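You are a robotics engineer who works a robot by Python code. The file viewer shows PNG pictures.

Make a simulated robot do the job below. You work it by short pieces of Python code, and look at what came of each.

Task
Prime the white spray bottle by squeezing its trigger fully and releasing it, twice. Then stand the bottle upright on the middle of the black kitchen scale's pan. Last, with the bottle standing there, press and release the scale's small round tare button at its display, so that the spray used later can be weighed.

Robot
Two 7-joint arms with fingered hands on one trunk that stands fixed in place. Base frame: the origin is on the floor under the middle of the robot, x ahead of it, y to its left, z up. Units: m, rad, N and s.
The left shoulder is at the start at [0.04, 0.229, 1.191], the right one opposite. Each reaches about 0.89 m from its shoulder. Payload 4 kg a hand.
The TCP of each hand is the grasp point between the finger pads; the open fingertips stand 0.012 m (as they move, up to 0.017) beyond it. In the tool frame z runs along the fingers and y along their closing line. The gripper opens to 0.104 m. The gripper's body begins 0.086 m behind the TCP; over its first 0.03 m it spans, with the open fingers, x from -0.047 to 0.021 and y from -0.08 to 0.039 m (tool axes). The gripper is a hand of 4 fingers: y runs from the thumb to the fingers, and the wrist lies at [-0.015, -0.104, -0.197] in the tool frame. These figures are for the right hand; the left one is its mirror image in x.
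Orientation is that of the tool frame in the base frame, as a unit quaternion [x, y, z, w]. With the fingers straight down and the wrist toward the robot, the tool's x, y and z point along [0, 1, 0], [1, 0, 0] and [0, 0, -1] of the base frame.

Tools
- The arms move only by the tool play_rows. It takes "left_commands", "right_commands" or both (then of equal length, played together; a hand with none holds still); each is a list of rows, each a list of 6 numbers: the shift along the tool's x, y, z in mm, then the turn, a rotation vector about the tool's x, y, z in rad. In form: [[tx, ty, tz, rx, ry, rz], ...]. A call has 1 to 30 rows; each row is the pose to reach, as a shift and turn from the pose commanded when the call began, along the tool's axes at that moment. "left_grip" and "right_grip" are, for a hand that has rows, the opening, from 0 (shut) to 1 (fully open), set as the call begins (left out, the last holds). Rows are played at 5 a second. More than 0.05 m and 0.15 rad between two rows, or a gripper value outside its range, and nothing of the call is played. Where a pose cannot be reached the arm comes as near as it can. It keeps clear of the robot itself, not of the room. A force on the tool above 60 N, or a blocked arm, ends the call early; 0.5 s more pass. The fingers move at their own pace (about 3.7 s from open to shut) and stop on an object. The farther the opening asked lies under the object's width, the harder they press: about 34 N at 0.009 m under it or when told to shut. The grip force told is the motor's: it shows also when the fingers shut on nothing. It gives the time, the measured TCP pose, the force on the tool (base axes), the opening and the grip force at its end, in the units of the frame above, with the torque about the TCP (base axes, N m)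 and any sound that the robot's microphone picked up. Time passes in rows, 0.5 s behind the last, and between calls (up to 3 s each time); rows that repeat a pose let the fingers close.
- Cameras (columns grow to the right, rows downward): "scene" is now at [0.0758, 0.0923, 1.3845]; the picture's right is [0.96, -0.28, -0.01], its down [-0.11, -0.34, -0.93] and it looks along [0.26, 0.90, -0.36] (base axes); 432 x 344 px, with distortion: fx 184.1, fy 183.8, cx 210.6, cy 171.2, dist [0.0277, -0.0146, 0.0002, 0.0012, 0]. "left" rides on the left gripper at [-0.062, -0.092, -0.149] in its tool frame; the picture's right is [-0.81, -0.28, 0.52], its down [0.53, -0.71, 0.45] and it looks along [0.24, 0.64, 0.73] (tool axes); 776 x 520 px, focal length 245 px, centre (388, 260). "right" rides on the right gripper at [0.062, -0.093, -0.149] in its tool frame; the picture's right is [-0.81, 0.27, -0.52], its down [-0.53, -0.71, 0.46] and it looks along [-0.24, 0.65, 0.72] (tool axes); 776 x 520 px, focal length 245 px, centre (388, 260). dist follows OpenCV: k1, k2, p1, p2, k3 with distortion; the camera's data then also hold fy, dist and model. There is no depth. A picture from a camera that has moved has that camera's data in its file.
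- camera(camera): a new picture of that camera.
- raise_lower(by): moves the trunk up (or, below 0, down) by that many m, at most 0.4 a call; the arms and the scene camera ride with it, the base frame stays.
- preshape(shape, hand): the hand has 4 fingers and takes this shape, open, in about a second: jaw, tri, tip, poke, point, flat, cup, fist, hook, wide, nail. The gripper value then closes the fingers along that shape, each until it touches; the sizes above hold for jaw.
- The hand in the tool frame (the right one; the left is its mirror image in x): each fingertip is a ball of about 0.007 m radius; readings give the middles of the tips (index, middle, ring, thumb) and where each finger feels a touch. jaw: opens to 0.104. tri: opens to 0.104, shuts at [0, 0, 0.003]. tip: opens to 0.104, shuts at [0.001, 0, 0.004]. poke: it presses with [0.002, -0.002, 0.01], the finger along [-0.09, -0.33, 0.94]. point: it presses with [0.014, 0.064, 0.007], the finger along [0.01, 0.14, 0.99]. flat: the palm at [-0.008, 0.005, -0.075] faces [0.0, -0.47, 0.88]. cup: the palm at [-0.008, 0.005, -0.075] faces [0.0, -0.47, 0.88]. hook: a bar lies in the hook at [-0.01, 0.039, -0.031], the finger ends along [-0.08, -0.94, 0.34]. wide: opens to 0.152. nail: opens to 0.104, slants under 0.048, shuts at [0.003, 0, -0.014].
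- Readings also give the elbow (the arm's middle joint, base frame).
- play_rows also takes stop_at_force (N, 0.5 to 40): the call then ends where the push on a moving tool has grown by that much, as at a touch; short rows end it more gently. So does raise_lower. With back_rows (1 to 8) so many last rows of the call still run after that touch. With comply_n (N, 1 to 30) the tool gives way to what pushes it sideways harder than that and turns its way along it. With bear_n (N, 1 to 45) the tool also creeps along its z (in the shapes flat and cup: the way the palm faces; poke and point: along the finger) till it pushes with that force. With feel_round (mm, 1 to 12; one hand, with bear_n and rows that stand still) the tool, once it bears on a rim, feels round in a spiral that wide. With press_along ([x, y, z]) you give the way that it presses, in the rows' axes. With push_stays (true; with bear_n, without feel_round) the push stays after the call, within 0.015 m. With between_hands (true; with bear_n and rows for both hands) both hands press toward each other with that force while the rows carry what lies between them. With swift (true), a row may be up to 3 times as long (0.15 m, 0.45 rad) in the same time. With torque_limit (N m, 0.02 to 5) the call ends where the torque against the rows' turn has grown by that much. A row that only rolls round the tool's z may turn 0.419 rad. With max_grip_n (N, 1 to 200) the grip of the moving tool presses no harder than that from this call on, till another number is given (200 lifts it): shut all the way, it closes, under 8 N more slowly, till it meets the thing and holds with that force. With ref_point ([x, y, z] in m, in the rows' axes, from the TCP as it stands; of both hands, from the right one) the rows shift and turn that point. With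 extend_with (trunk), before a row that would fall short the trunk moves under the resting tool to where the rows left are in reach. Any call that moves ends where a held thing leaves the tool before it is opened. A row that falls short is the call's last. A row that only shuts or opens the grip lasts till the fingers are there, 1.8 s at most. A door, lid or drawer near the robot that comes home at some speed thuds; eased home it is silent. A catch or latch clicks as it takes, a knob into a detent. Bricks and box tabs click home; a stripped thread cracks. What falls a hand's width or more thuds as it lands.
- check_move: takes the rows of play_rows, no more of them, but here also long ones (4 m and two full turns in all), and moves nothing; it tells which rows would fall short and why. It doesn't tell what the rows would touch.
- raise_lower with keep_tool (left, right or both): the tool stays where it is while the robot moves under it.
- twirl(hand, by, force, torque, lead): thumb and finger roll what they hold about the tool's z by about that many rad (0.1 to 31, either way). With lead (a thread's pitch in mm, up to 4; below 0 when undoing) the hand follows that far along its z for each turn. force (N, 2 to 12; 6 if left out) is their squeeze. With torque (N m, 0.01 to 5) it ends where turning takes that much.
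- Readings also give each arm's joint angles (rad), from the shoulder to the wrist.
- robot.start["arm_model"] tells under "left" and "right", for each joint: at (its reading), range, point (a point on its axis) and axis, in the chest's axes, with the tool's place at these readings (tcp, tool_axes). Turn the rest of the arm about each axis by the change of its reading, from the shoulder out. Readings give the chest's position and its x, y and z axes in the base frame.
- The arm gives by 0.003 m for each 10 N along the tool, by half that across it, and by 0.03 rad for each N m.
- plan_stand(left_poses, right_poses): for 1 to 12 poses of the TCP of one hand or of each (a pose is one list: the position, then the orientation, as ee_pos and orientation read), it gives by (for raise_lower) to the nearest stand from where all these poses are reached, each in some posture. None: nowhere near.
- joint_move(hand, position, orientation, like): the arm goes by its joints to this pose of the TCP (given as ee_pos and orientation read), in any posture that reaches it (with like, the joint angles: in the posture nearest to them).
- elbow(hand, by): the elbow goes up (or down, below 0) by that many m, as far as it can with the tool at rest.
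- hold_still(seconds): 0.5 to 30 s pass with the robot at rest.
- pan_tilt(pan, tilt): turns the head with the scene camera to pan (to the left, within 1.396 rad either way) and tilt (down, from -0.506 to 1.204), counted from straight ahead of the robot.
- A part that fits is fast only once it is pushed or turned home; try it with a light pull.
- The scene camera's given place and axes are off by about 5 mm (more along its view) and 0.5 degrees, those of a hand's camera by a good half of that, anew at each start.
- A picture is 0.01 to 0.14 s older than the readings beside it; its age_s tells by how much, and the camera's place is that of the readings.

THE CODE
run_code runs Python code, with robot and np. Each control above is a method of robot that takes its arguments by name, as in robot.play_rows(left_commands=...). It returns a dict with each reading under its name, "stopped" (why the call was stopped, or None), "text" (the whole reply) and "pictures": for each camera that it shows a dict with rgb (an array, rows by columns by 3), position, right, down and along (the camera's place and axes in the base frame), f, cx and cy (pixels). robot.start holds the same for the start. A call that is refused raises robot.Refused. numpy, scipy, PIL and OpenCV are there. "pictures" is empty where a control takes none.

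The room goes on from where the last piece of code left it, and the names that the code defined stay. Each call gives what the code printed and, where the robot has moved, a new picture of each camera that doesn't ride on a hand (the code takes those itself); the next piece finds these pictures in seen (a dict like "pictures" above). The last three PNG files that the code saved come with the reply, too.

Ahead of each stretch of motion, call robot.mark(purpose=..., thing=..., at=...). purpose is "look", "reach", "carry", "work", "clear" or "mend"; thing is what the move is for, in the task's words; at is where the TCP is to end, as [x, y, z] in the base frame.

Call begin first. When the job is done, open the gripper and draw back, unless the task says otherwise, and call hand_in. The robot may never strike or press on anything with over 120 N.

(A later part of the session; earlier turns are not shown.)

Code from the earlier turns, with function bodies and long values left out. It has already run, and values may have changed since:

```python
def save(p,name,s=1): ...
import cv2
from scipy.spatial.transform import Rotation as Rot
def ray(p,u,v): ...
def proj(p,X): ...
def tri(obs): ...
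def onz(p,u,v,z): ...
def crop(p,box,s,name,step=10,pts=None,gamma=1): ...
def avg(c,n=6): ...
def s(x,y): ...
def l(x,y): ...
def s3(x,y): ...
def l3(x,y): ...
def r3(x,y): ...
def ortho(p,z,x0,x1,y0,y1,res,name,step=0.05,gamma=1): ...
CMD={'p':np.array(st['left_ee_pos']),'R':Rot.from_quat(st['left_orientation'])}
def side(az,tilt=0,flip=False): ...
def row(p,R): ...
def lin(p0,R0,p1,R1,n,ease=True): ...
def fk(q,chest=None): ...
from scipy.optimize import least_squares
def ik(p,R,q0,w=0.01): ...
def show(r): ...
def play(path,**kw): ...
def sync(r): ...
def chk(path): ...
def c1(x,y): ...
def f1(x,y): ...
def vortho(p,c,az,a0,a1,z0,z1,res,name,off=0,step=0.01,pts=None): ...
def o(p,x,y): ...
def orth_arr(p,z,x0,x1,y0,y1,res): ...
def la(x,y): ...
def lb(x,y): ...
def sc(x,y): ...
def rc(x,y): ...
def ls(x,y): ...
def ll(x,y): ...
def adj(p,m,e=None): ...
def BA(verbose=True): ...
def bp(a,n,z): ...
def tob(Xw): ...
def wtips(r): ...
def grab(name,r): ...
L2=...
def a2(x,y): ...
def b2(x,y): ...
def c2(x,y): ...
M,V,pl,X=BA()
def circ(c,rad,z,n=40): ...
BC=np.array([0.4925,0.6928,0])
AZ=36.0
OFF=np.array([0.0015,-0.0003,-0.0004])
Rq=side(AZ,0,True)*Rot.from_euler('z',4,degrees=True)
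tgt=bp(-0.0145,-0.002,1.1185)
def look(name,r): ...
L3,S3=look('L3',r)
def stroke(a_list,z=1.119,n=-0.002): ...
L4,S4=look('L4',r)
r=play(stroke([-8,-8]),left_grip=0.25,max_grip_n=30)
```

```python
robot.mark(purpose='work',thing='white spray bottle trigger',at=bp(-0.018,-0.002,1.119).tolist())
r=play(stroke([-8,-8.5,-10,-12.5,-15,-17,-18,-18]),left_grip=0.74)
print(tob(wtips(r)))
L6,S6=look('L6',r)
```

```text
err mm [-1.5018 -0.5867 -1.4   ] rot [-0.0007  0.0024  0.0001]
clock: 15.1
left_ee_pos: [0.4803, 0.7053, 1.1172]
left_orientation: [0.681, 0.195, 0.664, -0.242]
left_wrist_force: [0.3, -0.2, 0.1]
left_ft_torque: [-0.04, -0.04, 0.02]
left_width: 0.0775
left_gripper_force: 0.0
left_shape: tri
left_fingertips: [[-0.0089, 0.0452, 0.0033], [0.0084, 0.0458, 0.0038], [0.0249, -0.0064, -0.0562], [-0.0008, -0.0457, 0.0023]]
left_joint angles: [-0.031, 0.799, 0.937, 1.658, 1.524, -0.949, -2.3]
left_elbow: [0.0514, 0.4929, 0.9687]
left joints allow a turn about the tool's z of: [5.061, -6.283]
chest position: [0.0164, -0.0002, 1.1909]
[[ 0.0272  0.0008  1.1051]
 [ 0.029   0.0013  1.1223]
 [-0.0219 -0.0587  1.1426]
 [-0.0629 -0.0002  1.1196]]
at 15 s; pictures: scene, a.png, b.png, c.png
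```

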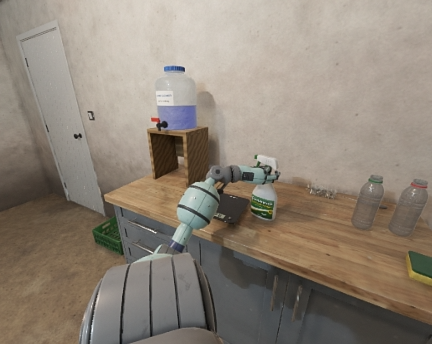

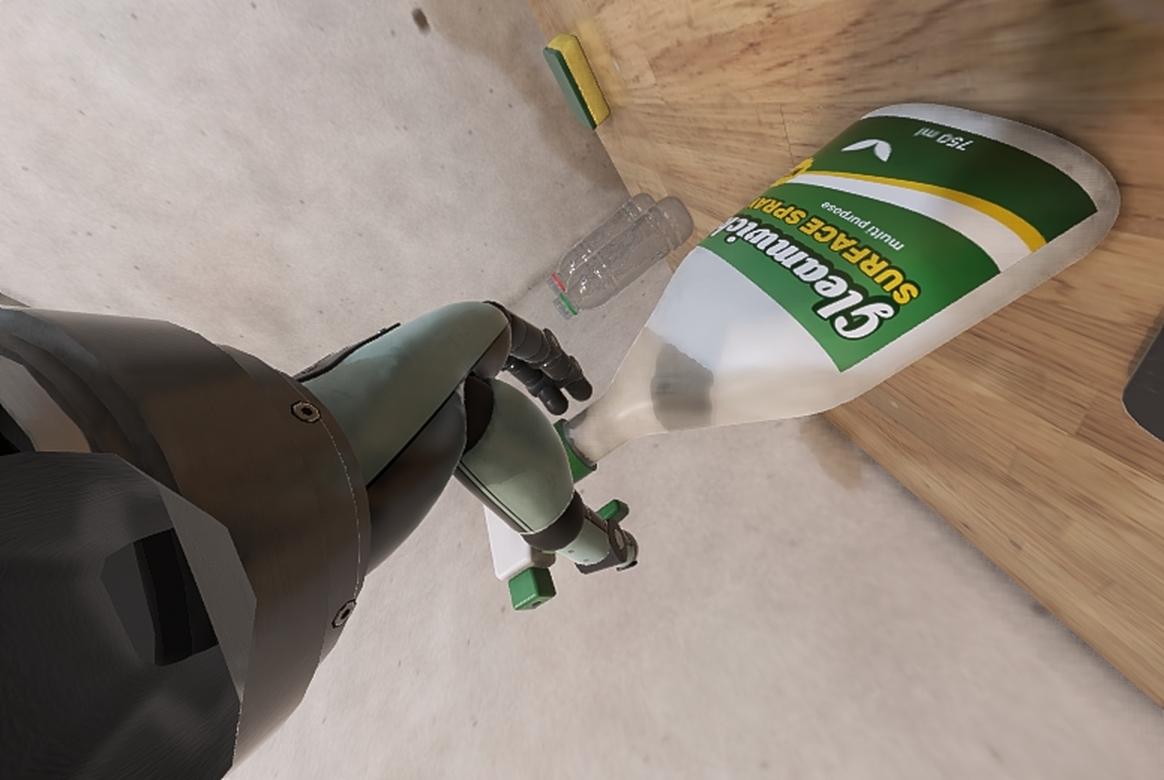

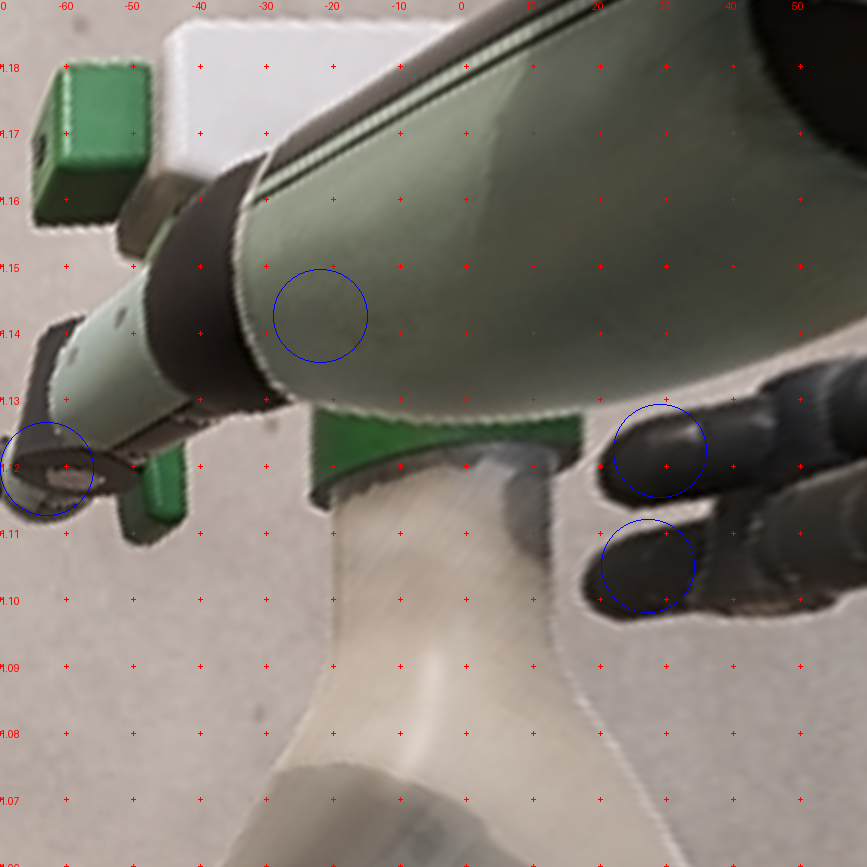

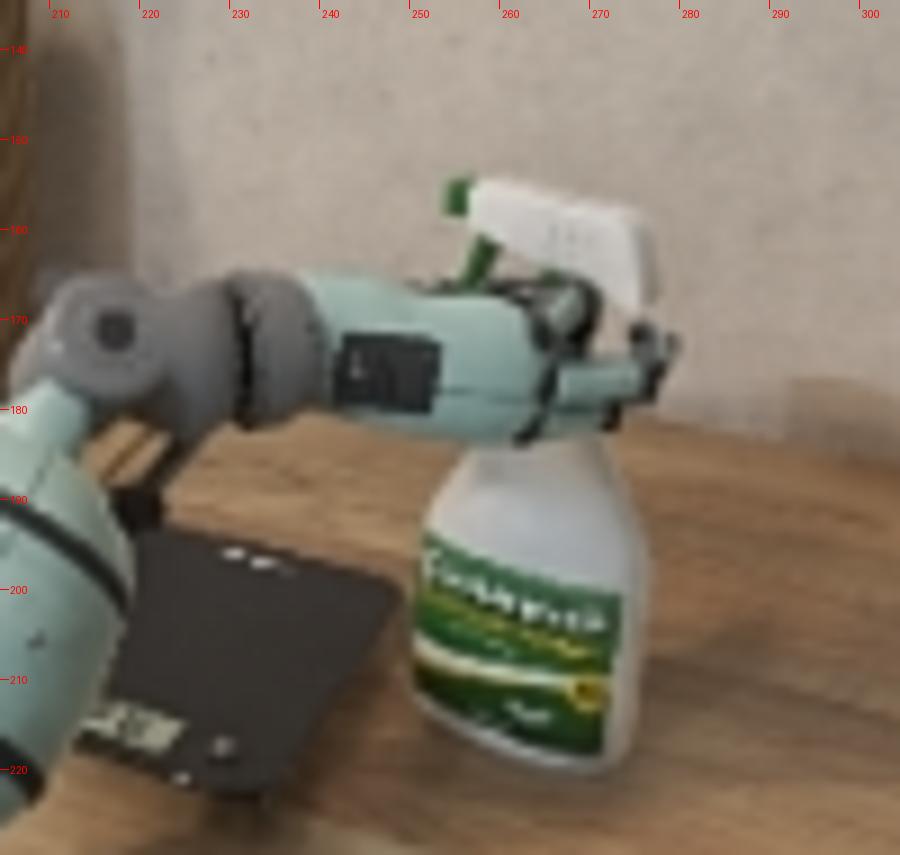

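```python
BC=bp(-0.0053,0,0)
def RR(deg): return side(AZ,0,True)*Rot.from_euler('z',deg,degrees=True)
def stroke(a_list,rolls,z=1.119,n=-0.002): return [(bp(a/1000,n,z)+OFF,RR(d)) for a,d in zip(a_list,rolls)]
robot.mark(purpose='work',thing='white spray bottle trigger',at=bp(-0.008,-0.002,1.119).tolist())
r=play(stroke([-14,-14.3,-13,-11,-9.3,-8.3,-8,-8],[4,4,3.6,3,2.5,2.1,2,2]),left_grip=0.27,max_grip_n=24)
print(tob(wtips(r)))
L7,S7=look('L7',r)
```

```text
err mm [-2.4644  0.7156 -1.7   ] rot [ 0.0001  0.0021 -0.0013]
clock: 17.9
left_ee_pos: [0.4821, 0.7028, 1.1169]
left_orientation: [0.677, 0.206, 0.668, -0.23]
left_wrist_force: [0.5, -0.4, -1.4]
left_ft_torque: [-0.05, -0.02, -0.01]
left_width: 0.0369
left_gripper_force: 19.1
left_shape: tri
left_fingertips: [[-0.0088, 0.0246, 0.0043], [0.0083, 0.0256, 0.0031], [0.0248, -0.0041, -0.0659], [-0.001, -0.0303, 0.0031]]
left_touch: [[-0.0106, 0.019, 0.0019], [0.0084, 0.0219, 0.0012], -, [0.0018, -0.0252, 0.002]]
left_joint angles: [-0.023, 0.785, 0.934, 1.67, 1.525, -0.935, -2.279]
left_elbow: [0.0507, 0.4906, 0.9627]
left joints allow a turn about the tool's z of: [5.061, -6.283]
chest position: [0.0172, 0.0001, 1.1912]
heard: click
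[[ 0.0154  0.0017  1.1072]
 [ 0.017   0.0005  1.1243]
 [-0.0122 -0.0684  1.1419]
 [-0.0392  0.0006  1.117 ]]
at 18 s; pictures: scene, a.png, b.png, c.png
```

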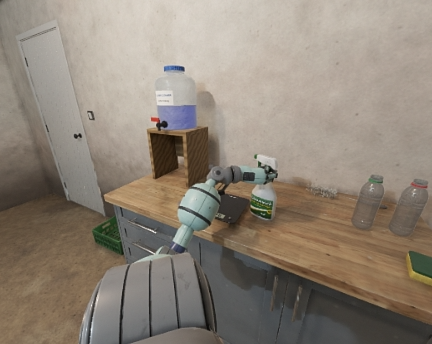

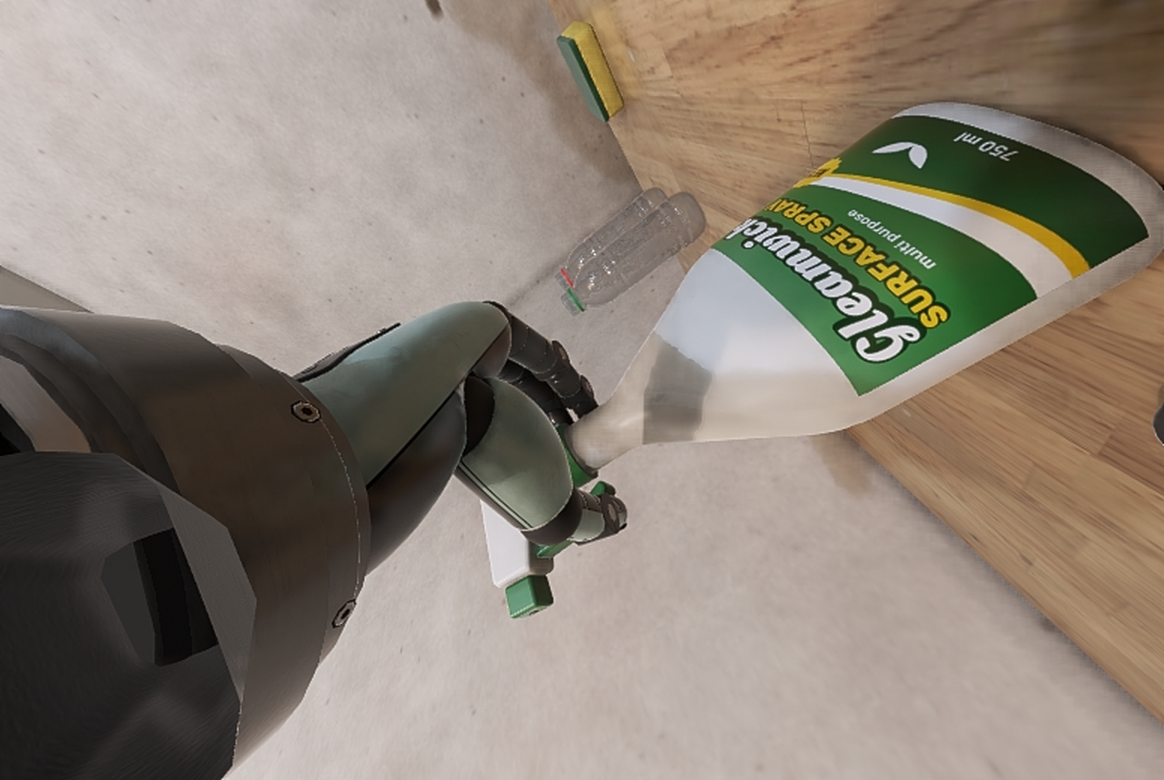

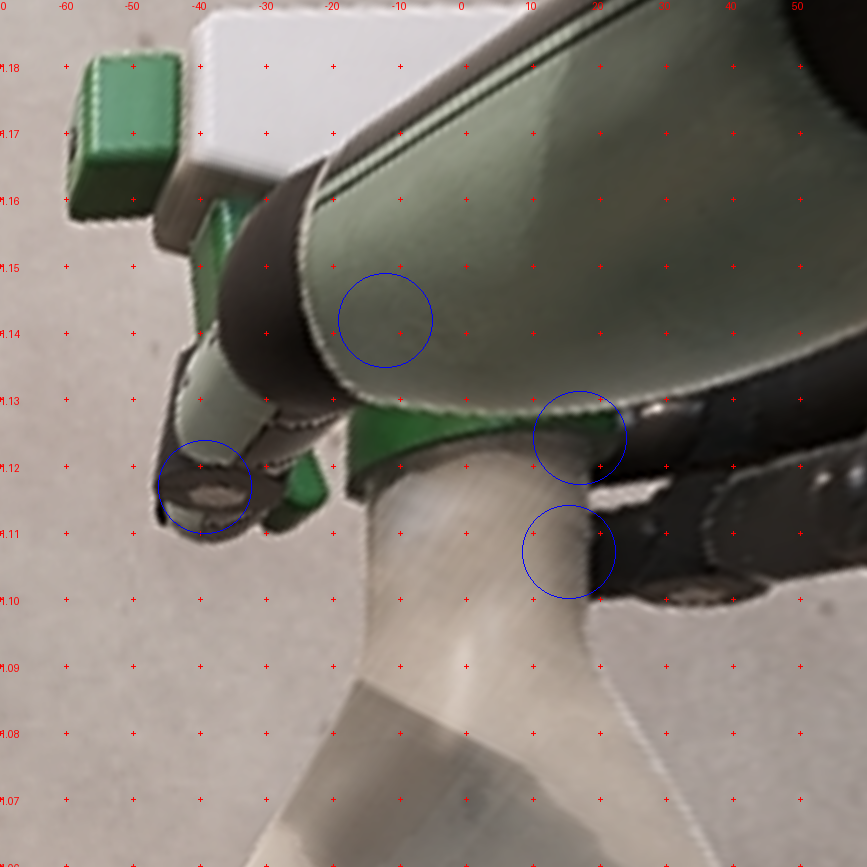

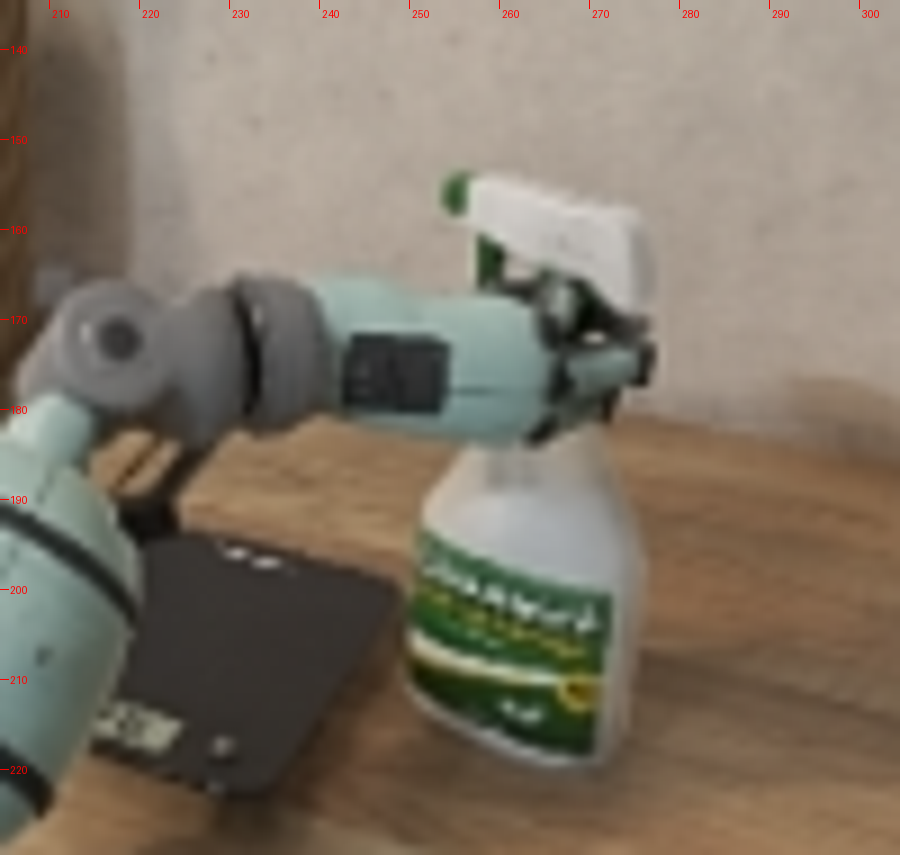

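```python
robot.mark(purpose='work',thing='white spray bottle trigger',at=bp(-0.016,-0.002,1.119).tolist())
r=play(stroke([-8,-9,-11,-13,-15,-16],[2,2.3,2.9,3.5,4,4]),left_grip=0.72)
L8=grab('L8',r)
vortho(adj(L8,M['L']),BC,AZ,-0.07,0.06,1.06,1.19,0.00015,'d.png',pts=wtips(r))
robot.mark(purpose='reach',thing='white spray bottle neck',at=bp(-0.002,-0.002,1.099).tolist())
r=play([(bp(-0.016,-0.002,z)+OFF,RR(d)) for z,d in [(1.116,3.4),(1.110,2.2),(1.104,0.9),(1.1005,0)]])
print(tob(wtips(r)))
L9,S9=look('L9',r)
```

```text
err mm [-1.0621 -1.0565 -1.8   ] rot [0.0025 0.0019 0.0004]
clock: 21.4
left_ee_pos: [0.4788, 0.7075, 1.1168]
left_orientation: [0.68, 0.194, 0.664, -0.243]
left_wrist_force: [0.7, -0.9, 0.0]
left_ft_torque: [0.01, 0.02, -0.01]
left_width: 0.0746
left_gripper_force: 0.2
left_shape: tri
left_fingertips: [[-0.0087, 0.044, 0.0042], [0.0089, 0.0457, 0.0039], [0.025, -0.0067, -0.0551], [-0.0001, -0.0452, 0.003]]
left_joint angles: [-0.031, 0.801, 0.942, 1.653, 1.527, -0.955, -2.306]
left_elbow: [0.0527, 0.4948, 0.9668]
left joints allow a turn about the tool's z of: [5.061, -6.283]
chest position: [0.0166, 0.0, 1.1915]
err mm [-2.8621  0.0435  0.    ] rot [ 0.0004 -0.0013  0.0013]
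clock: 22.5
left_ee_pos: [0.477, 0.7086, 1.1001]
left_orientation: [0.672, 0.219, 0.673, -0.219]
left_wrist_force: [0.7, 0.5, -0.8]
left_ft_torque: [-0.01, -0.03, 0.01]
left_width: 0.0746
left_gripper_force: 0.0
left_shape: tri
left_fingertips: [[-0.0087, 0.044, 0.0042], [0.0089, 0.0457, 0.0039], [0.025, -0.0067, -0.0551], [-0.0001, -0.0452, 0.003]]
left_joint angles: [-0.017, 0.744, 0.948, 1.634, 1.569, -0.935, -2.347]
left_elbow: [0.0521, 0.4798, 0.9536]
left joints allow a turn about the tool's z of: [4.887, -6.283]
chest position: [0.0166, 0.0, 1.1915]
[[ 0.0274  0.001   1.0914]
 [ 0.0291  0.0007  1.109 ]
 [-0.0232 -0.0584  1.125 ]
 [-0.0618 -0.0003  1.1   ]]
at 23 s; pictures: scene, a.png, b.png, c.png
```

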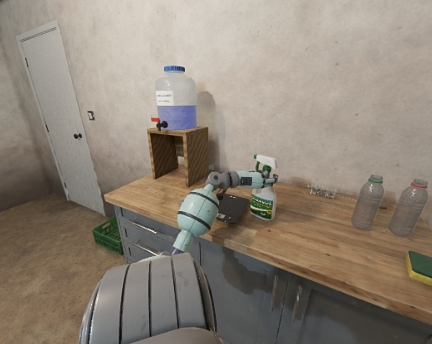

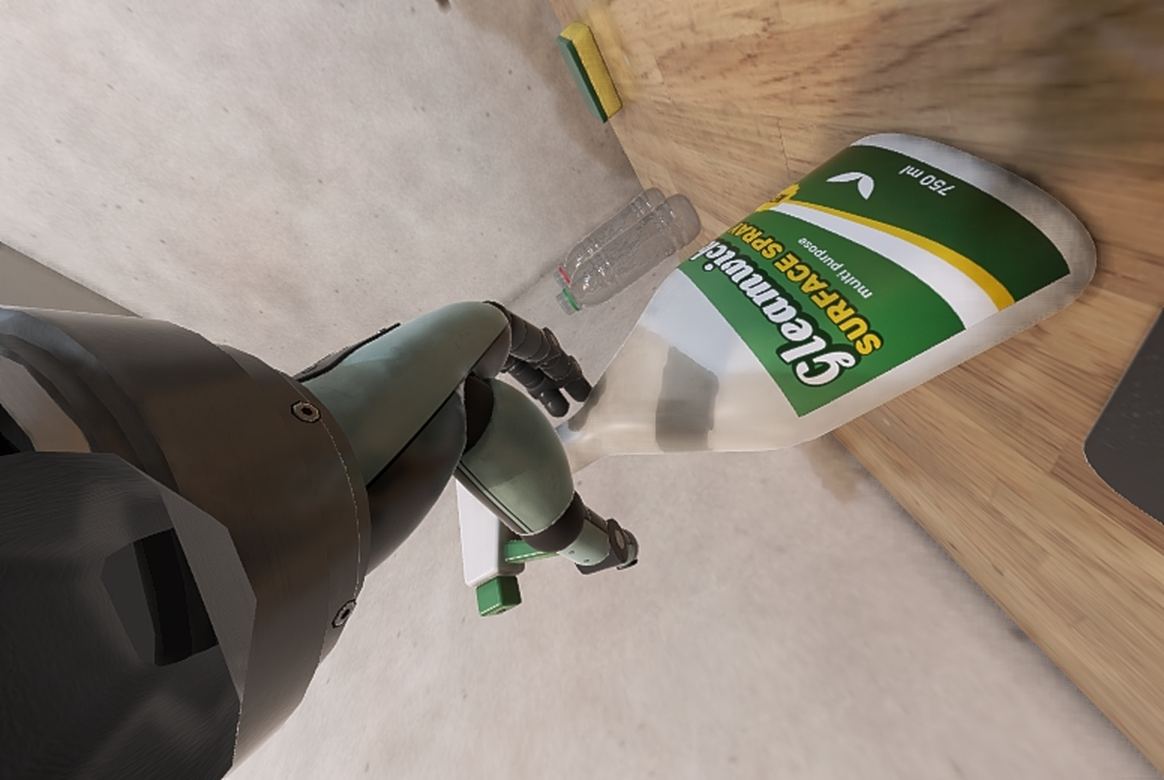

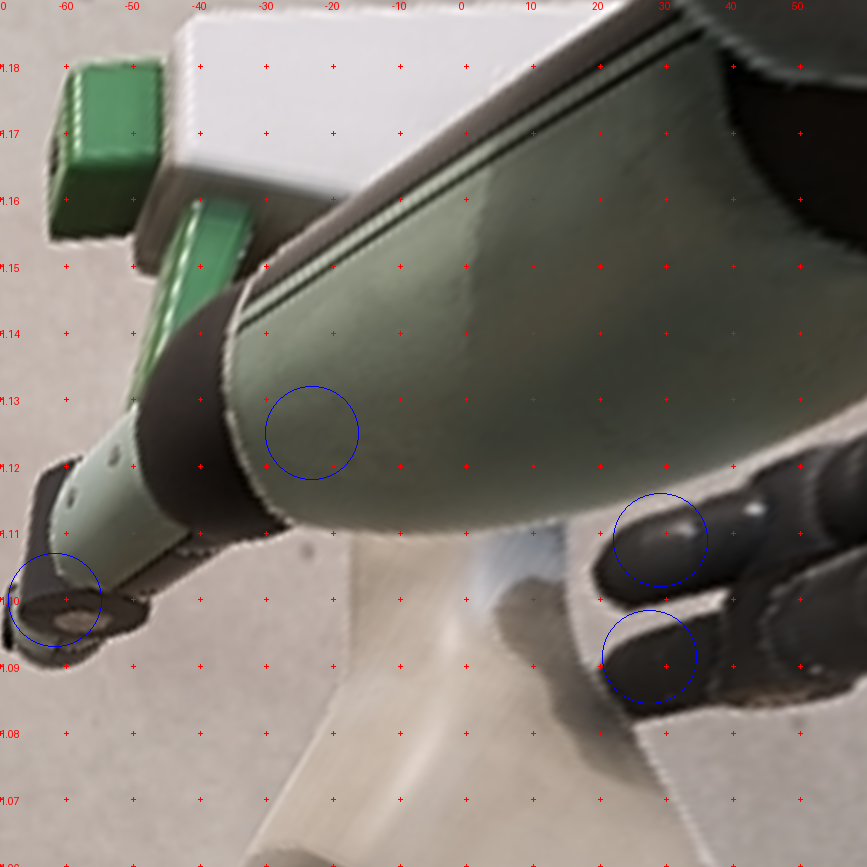

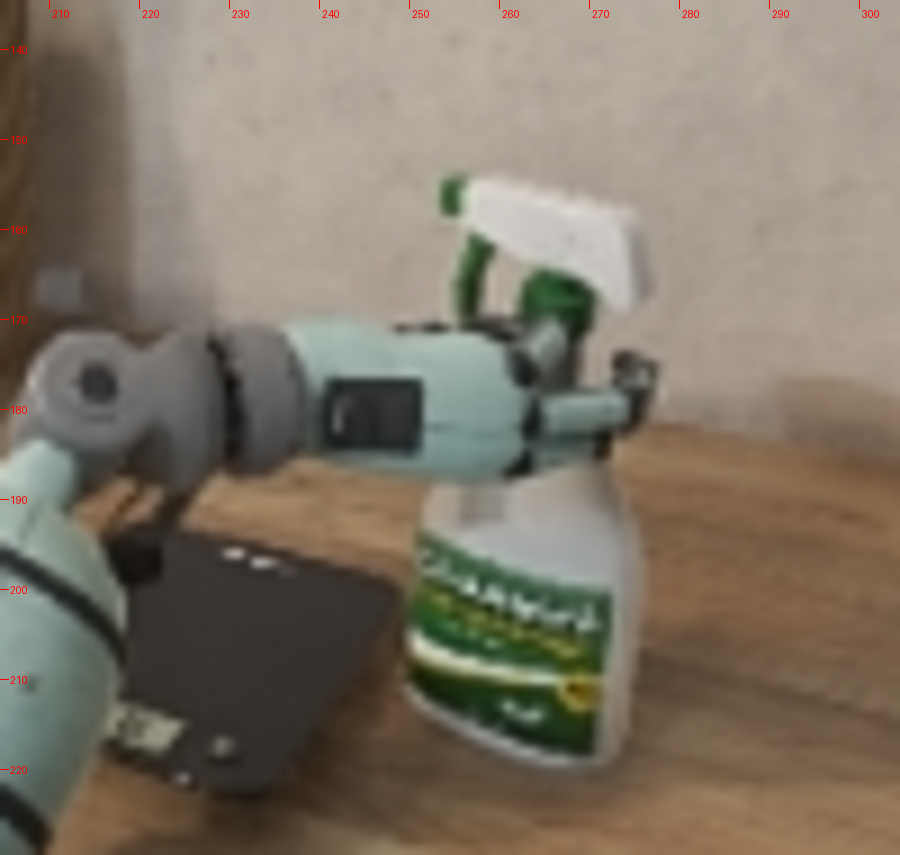

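```python
sift=cv2.SIFT_create(contrastThreshold=0.02)
def feats(p,mask=None):
    g=cv2.resize(cv2.cvtColor(p['rgb'],cv2.COLOR_RGB2GRAY),None,fx=2,fy=2,interpolation=cv2.INTER_CUBIC)
    k,d=sift.detectAndCompute(g,None);return (np.array([x.pt for x in k])-0.25+0.5)/2-0.5,d
def match(fa,fb,ratio=0.72):
    m=cv2.BFMatcher().knnMatch(fa[1],fb[1],k=2);return np.array([(a.queryIdx,a.trainIdx) for a,b in m if a.distance<ratio*b.distance])
B0=np.array([0.4925,0.6928,0.909])
A3=adj(L3,M['L']);F2=feats(L2);F3=feats(L3);mm=match(F3,F2)
MP=[];MD=[]
for i,j in mm:
    Xw,e=tri([(A3,*F3[0][i]),(V['L2'],*F2[0][j])])
    if np.abs(e).max()<1.5 and np.linalg.norm(Xw[:2]-B0[:2])<0.06 and 0.918<Xw[2]<1.02:
        oo,dd=ray(A3,*F3[0][i]);MP.append(oo+dd*((Xw-oo)@dd)-B0);MD.append(F3[1][i])
MP=np.array(MP);MD=np.array(MD);print(len(MP))
def greenc(p,uv,rad=22):
    u,v=np.round(uv).astype(int);a=p['rgb'].astype(float)
    m=((a[...,1]-a[...,0]>3)&(a[...,1]-a[...,2]>8)&(a[...,1]>1.12*a[...,0])).astype(np.uint8)
    n,lab,stt,cen=cv2.connectedComponentsWithStats(m)
    i=min([i for i in range(1,n) if stt[i,4]>120],key=lambda i:np.linalg.norm(cen[i]-uv));return cen[i]
nz=greenc(L3,proj(A3,X['nozzle'])[0]);oo,dd=ray(A3,*nz);NZ=oo+dd*((X['nozzle']-oo)@dd)-B0;print(nz,proj(A3,X['nozzle']))
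def bottle(L,guess):
    A=adj(L,M['L']);F=feats(L);mm=match((MP,MD),F);nz=greenc(L,proj(A,guess+NZ)[0])
    def f(x):
        Rr=Rot.from_rotvec(x[3:]);return np.r_[(proj(A,x[:3]+Rr.apply(MP[mm[:,0]]))-F[0][mm[:,1]]).ravel(),(proj(A,x[:3]+Rr.apply(NZ))[0]-nz)]
    sol=least_squares(f,np.r_[guess,0,0,0],loss='soft_l1',x_scale=0.01)
    print('bottle base',sol.x[:3],'rot deg',np.degrees(sol.x[3:]).round(1),len(mm),np.median(np.abs(sol.fun)).round(2),sol.fun[-2:]);return sol.x[:3],Rot.from_rotvec(sol.x[3:])
for L in (L2,L3,L4,L6,L7,L9): bb,bR=bottle(L,B0)
ortho(V['L0'],0.9275,0.2,0.5,0.64,0.94,0.0003,'a.png',0.02,gamma=0.7)
ortho(V['S0'],0.9275,0.2,0.5,0.64,0.94,0.0003,'b.png',0.02,gamma=0.7)
ortho(adj(L9,M['L']),0.9275,0.2,0.5,0.64,0.94,0.0003,'c.png',0.02,gamma=0.7)
```

```text
222
[354.1039 387.7764] [[354.5151 388.6836]]
bottle base [0.4914 0.6933 0.9093] rot deg [ 0.2 -0.2  0.3] 222 0.07 [ 0.1369 -0.0692]
bottle base [0.4925 0.6928 0.909 ] rot deg [-0.  0. -0.] 222 0.0 [ 0.0122 -0.0438]
bottle base [0.4886 0.6969 0.9092] rot deg [ 1.2  0.8 -0.8] 139 0.1 [ 0.1494 -0.1375]
bottle base [0.4885 0.6972 0.9091] rot deg [ 0.2 -0.1 -0.3] 156 0.08 [ 0.2707 -0.4183]
bottle base [0.4866 0.6994 0.9095] rot deg [ 0.9 -0.  -2.1] 145 0.11 [ 0.2025 -0.8294]
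bottle base [0.4872 0.6989 0.9086] rot deg [-0.  -0.3 -1.5] 115 0.12 [-0.2175  0.7296]
at 23 s; pictures: a.png, b.png, c.png
```

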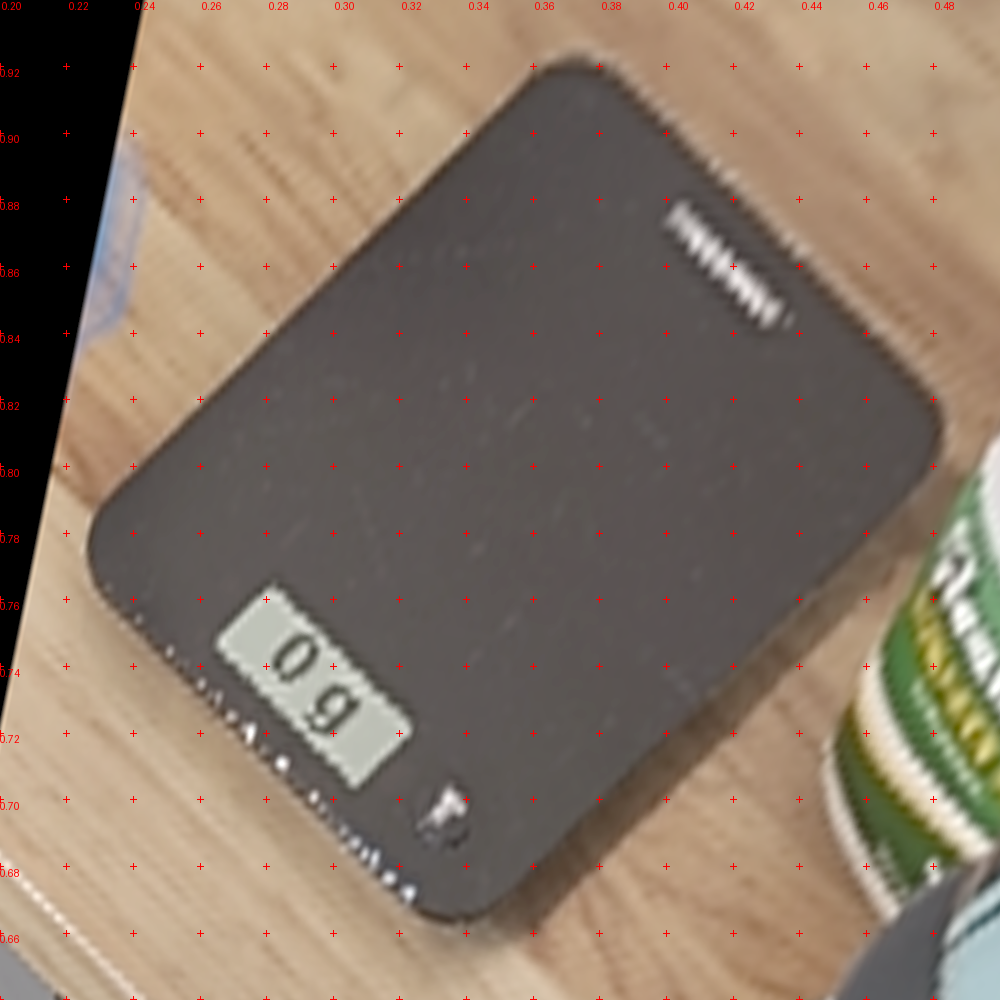

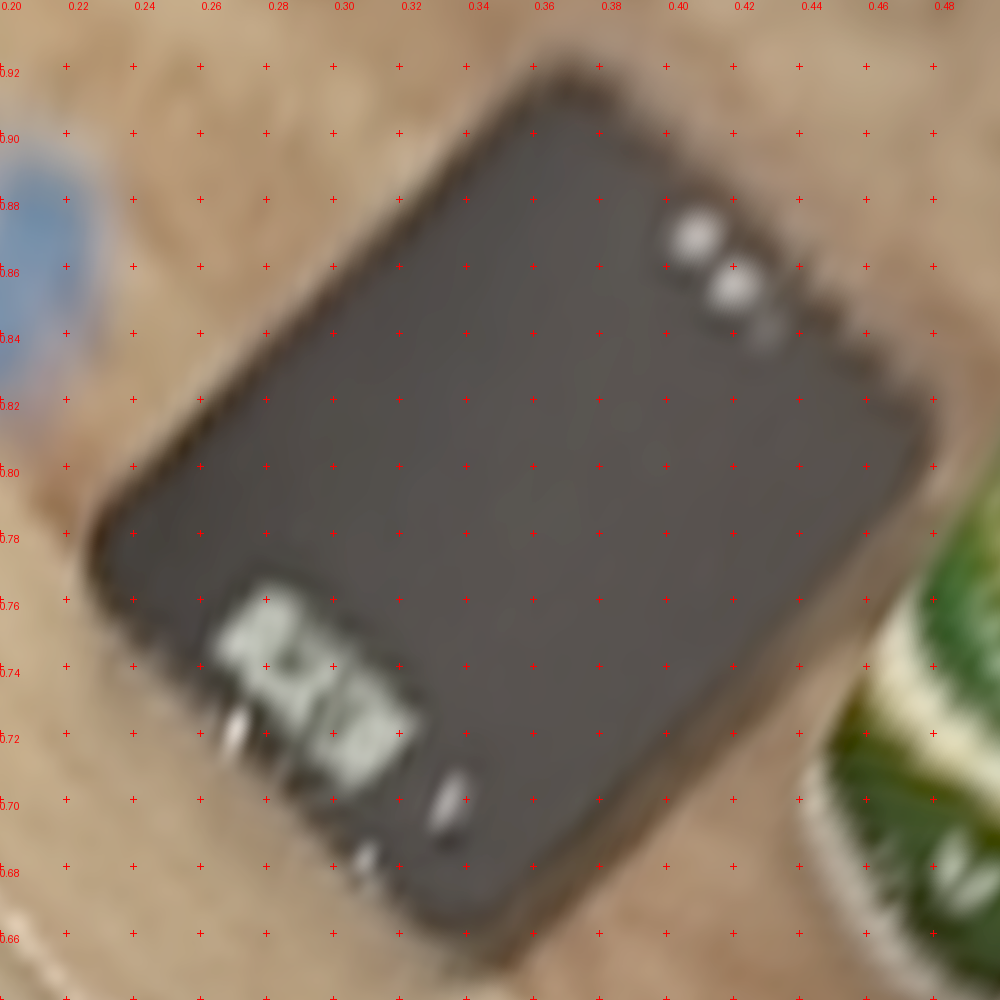

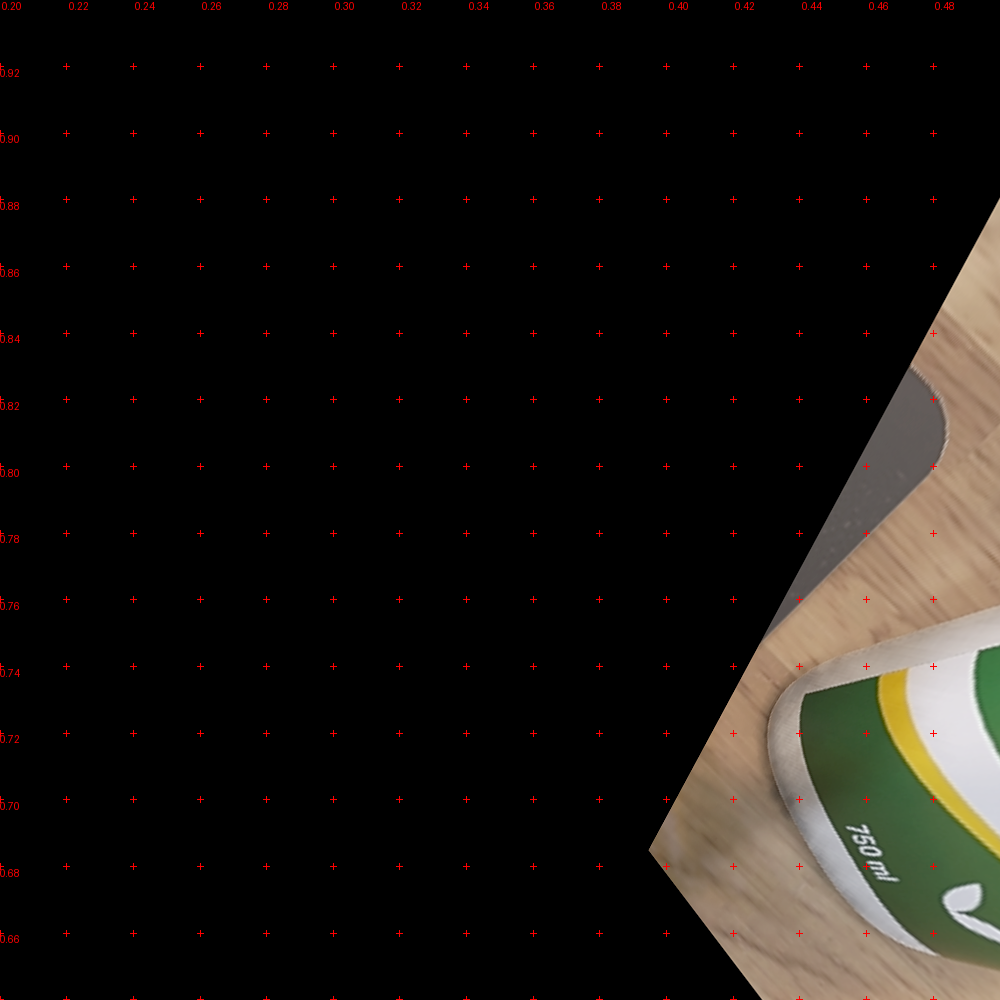

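```python
BC=np.array([0.4870,0.6990,0])
robot.mark(purpose='reach',thing='white spray bottle neck',at=bp(0.001,-0.001,1.1005).tolist())
r=play([(bp(a/1000,-0.001,1.1005)+OFF,RR(0)) for a in [-12,-7,-3,0,1.5,1.5,1.5,1.5,1.5,1.5,1.5]],left_grip=0.1,max_grip_n=32)
print(tob(wtips(r)))
L10,S10=look('L10',r);bb,bR=bottle(L10,bb)
```

```text
err mm [-2.3727  0.7013  0.7   ] rot [ 0.0009 -0.0027  0.0018]
clock: 25.2
left_ee_pos: [0.4862, 0.6976, 1.1008]
left_orientation: [0.671, 0.219, 0.673, -0.219]
left_wrist_force: [1.0, 1.5, 1.3]
left_mean force: [0.56, 0.93, 1.65]
left_ft_torque: [-0.05, -0.02, 0.04]
left_width: 0.0186
left_gripper_force: 30.7
left_shape: tri
left_fingertips: [[-0.0108, 0.0171, 0.0044], [0.0106, 0.016, 0.0029], [0.0247, -0.0057, -0.0644], [-0.0001, -0.0201, 0.0033]]
left_touch: [[-0.0107, 0.0126, 0.0028], [0.0097, 0.0123, 0.0021], -, [-0.0015, -0.016, 0.0019]]
left_joint angles: [-0.01, 0.737, 0.918, 1.663, 1.539, -0.909, -2.313]
left_elbow: [0.0577, 0.4758, 0.954]
left joints allow a turn about the tool's z of: [4.887, -6.283]
chest position: [0.0165, 0.0, 1.1915]
[[ 0.0178  0.003   1.09  ]
 [ 0.0166  0.0014  1.1114]
 [-0.0049 -0.0659  1.1253]
 [-0.0194  0.0018  1.1007]]
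bottle base [0.4882 0.6977 0.9091] rot deg [ 0.4 -0.6 -2.3] 126 0.15 [-0.2106 -0.0331]
at 25 s; pictures: scene, a.png, b.png, c.png
```

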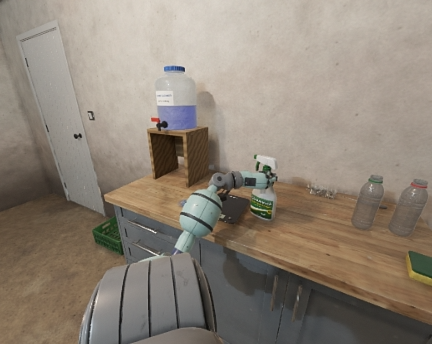

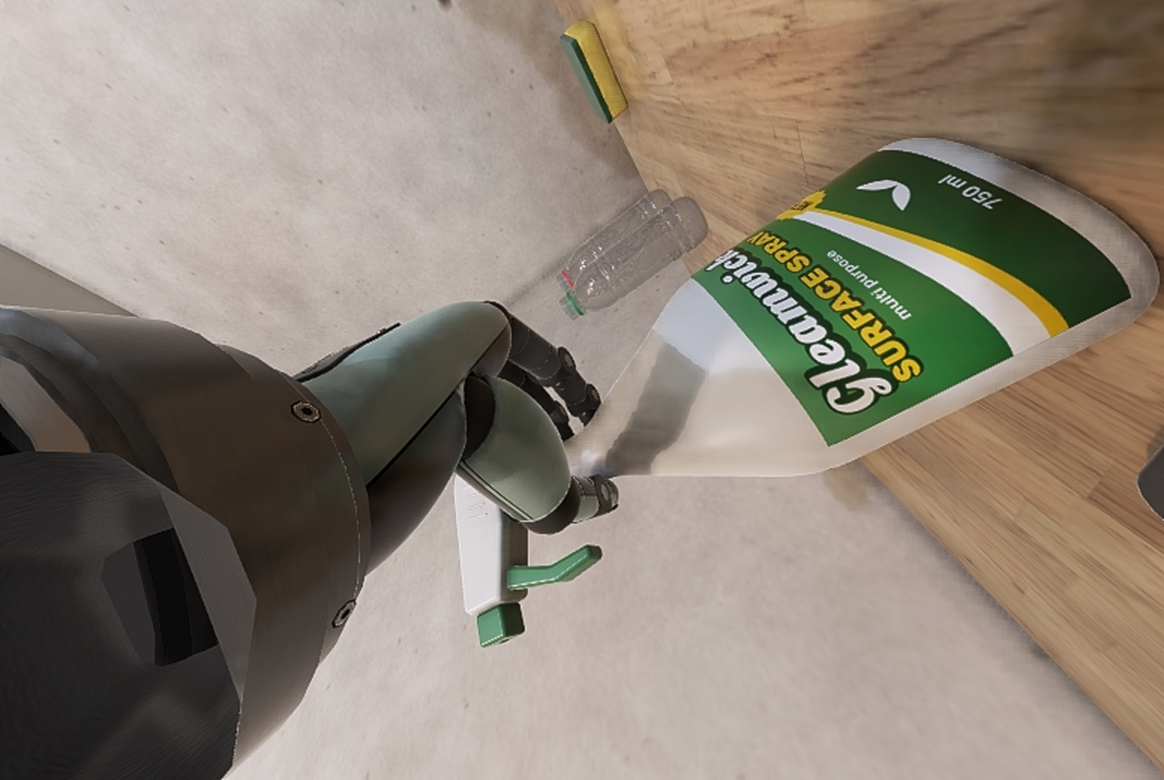

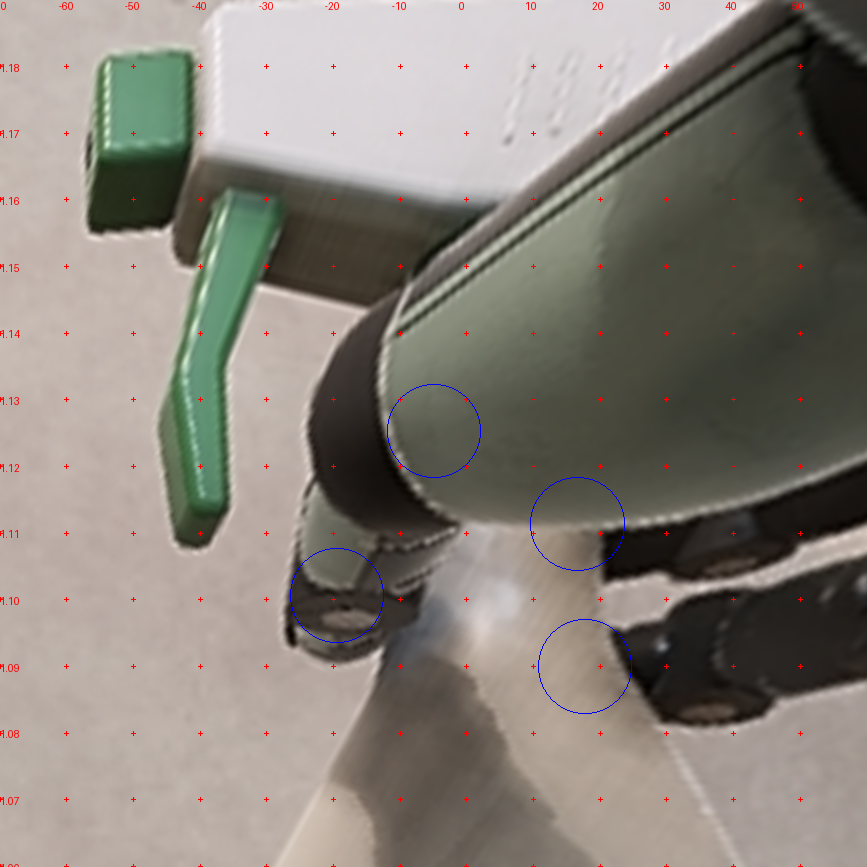

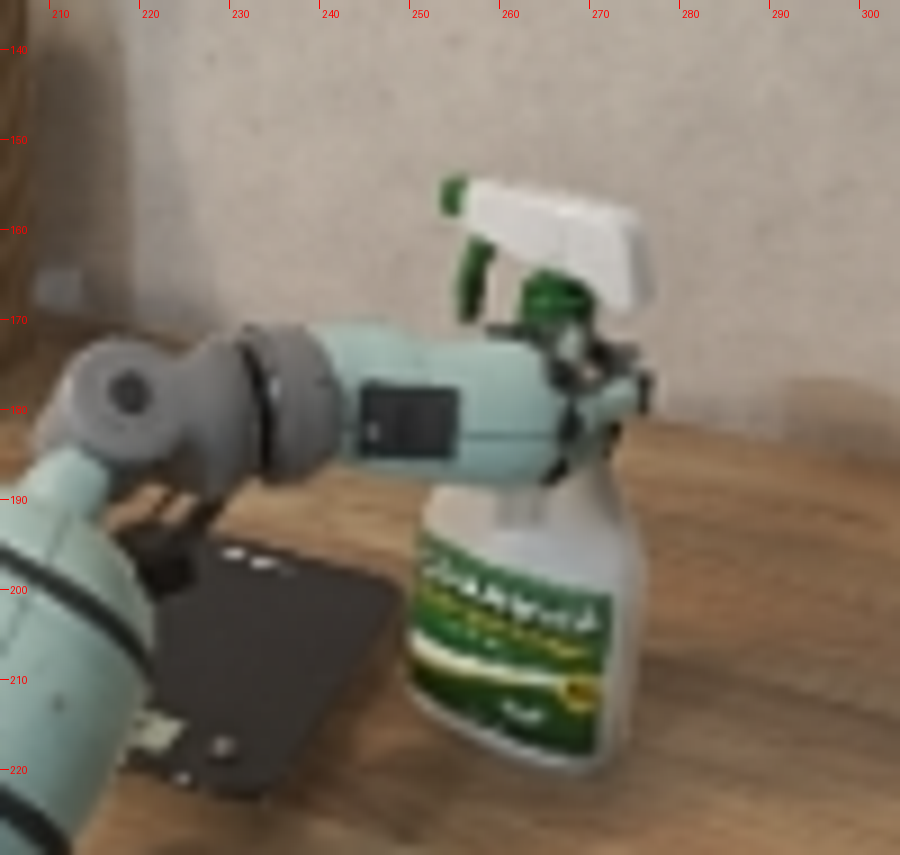

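```python
PAN=np.array([0.358,0.7965,0.9275])
robot.mark(purpose='carry',thing='white spray bottle',at=[0.357,0.796,1.12])
p0=CMD['p'].copy()
r=play([(p0+[0,0,dz],CMD['R']) for dz in [0.003,0.009,0.018,0.029,0.039,0.046,0.05]])
L11=grab('L11',r);S11=avg('scene');save(L11,'a.png',1.5);crop(S11,(205,125,305,230),9,'c.png')
bb,bR=bottle(L11,bb+[0,0,0.045])
path=lin(CMD['p'],CMD['R'],np.r_[PAN[:2],1.14],side(47,0,True),12);chk(path)
```

```text
err mm [-2.7727 -0.6987 -1.2   ] rot [ 0.0018 -0.0009 -0.    ]
clock: 27.6
left_ee_pos: [0.4858, 0.6962, 1.1489]
left_orientation: [0.672, 0.218, 0.673, -0.219]
left_wrist_force: [0.3, -0.1, -8.7]
left_ft_torque: [0.02, -0.02, -0.01]
left_width: 0.0195
left_gripper_force: 31.8
left_shape: tri
left_fingertips: [[-0.0049, 0.017, 0.0045], [0.0106, 0.016, 0.0029], [0.0252, -0.0036, -0.0655], [-0.0005, -0.0192, 0.0022]]
left_touch: [[-0.006, 0.0138, 0.0027], [0.0093, 0.0126, 0.0025], -, [-0.001, -0.0152, 0.0018]]
left_joint angles: [0.007, 0.824, 0.927, 1.696, 1.499, -0.935, -2.178]
left_elbow: [0.0594, 0.4973, 0.9734]
left joints allow a turn about the tool's z of: [5.061, -4.712]
chest position: [0.0161, 0.001, 1.1906]
bottle base [0.4954 0.6913 0.9593] rot deg [-0.9 -3.  -3.1] 136 0.12 [-0.1194 -0.3837]
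every row is in reach
left fingertips at the last pose, as now bent (base frame): [[0.371, 0.787, 1.134], [0.37, 0.787, 1.149], [0.309, 0.751, 1.164], [0.343, 0.81, 1.138]]
at 28 s; pictures: scene, a.png, c.png
```

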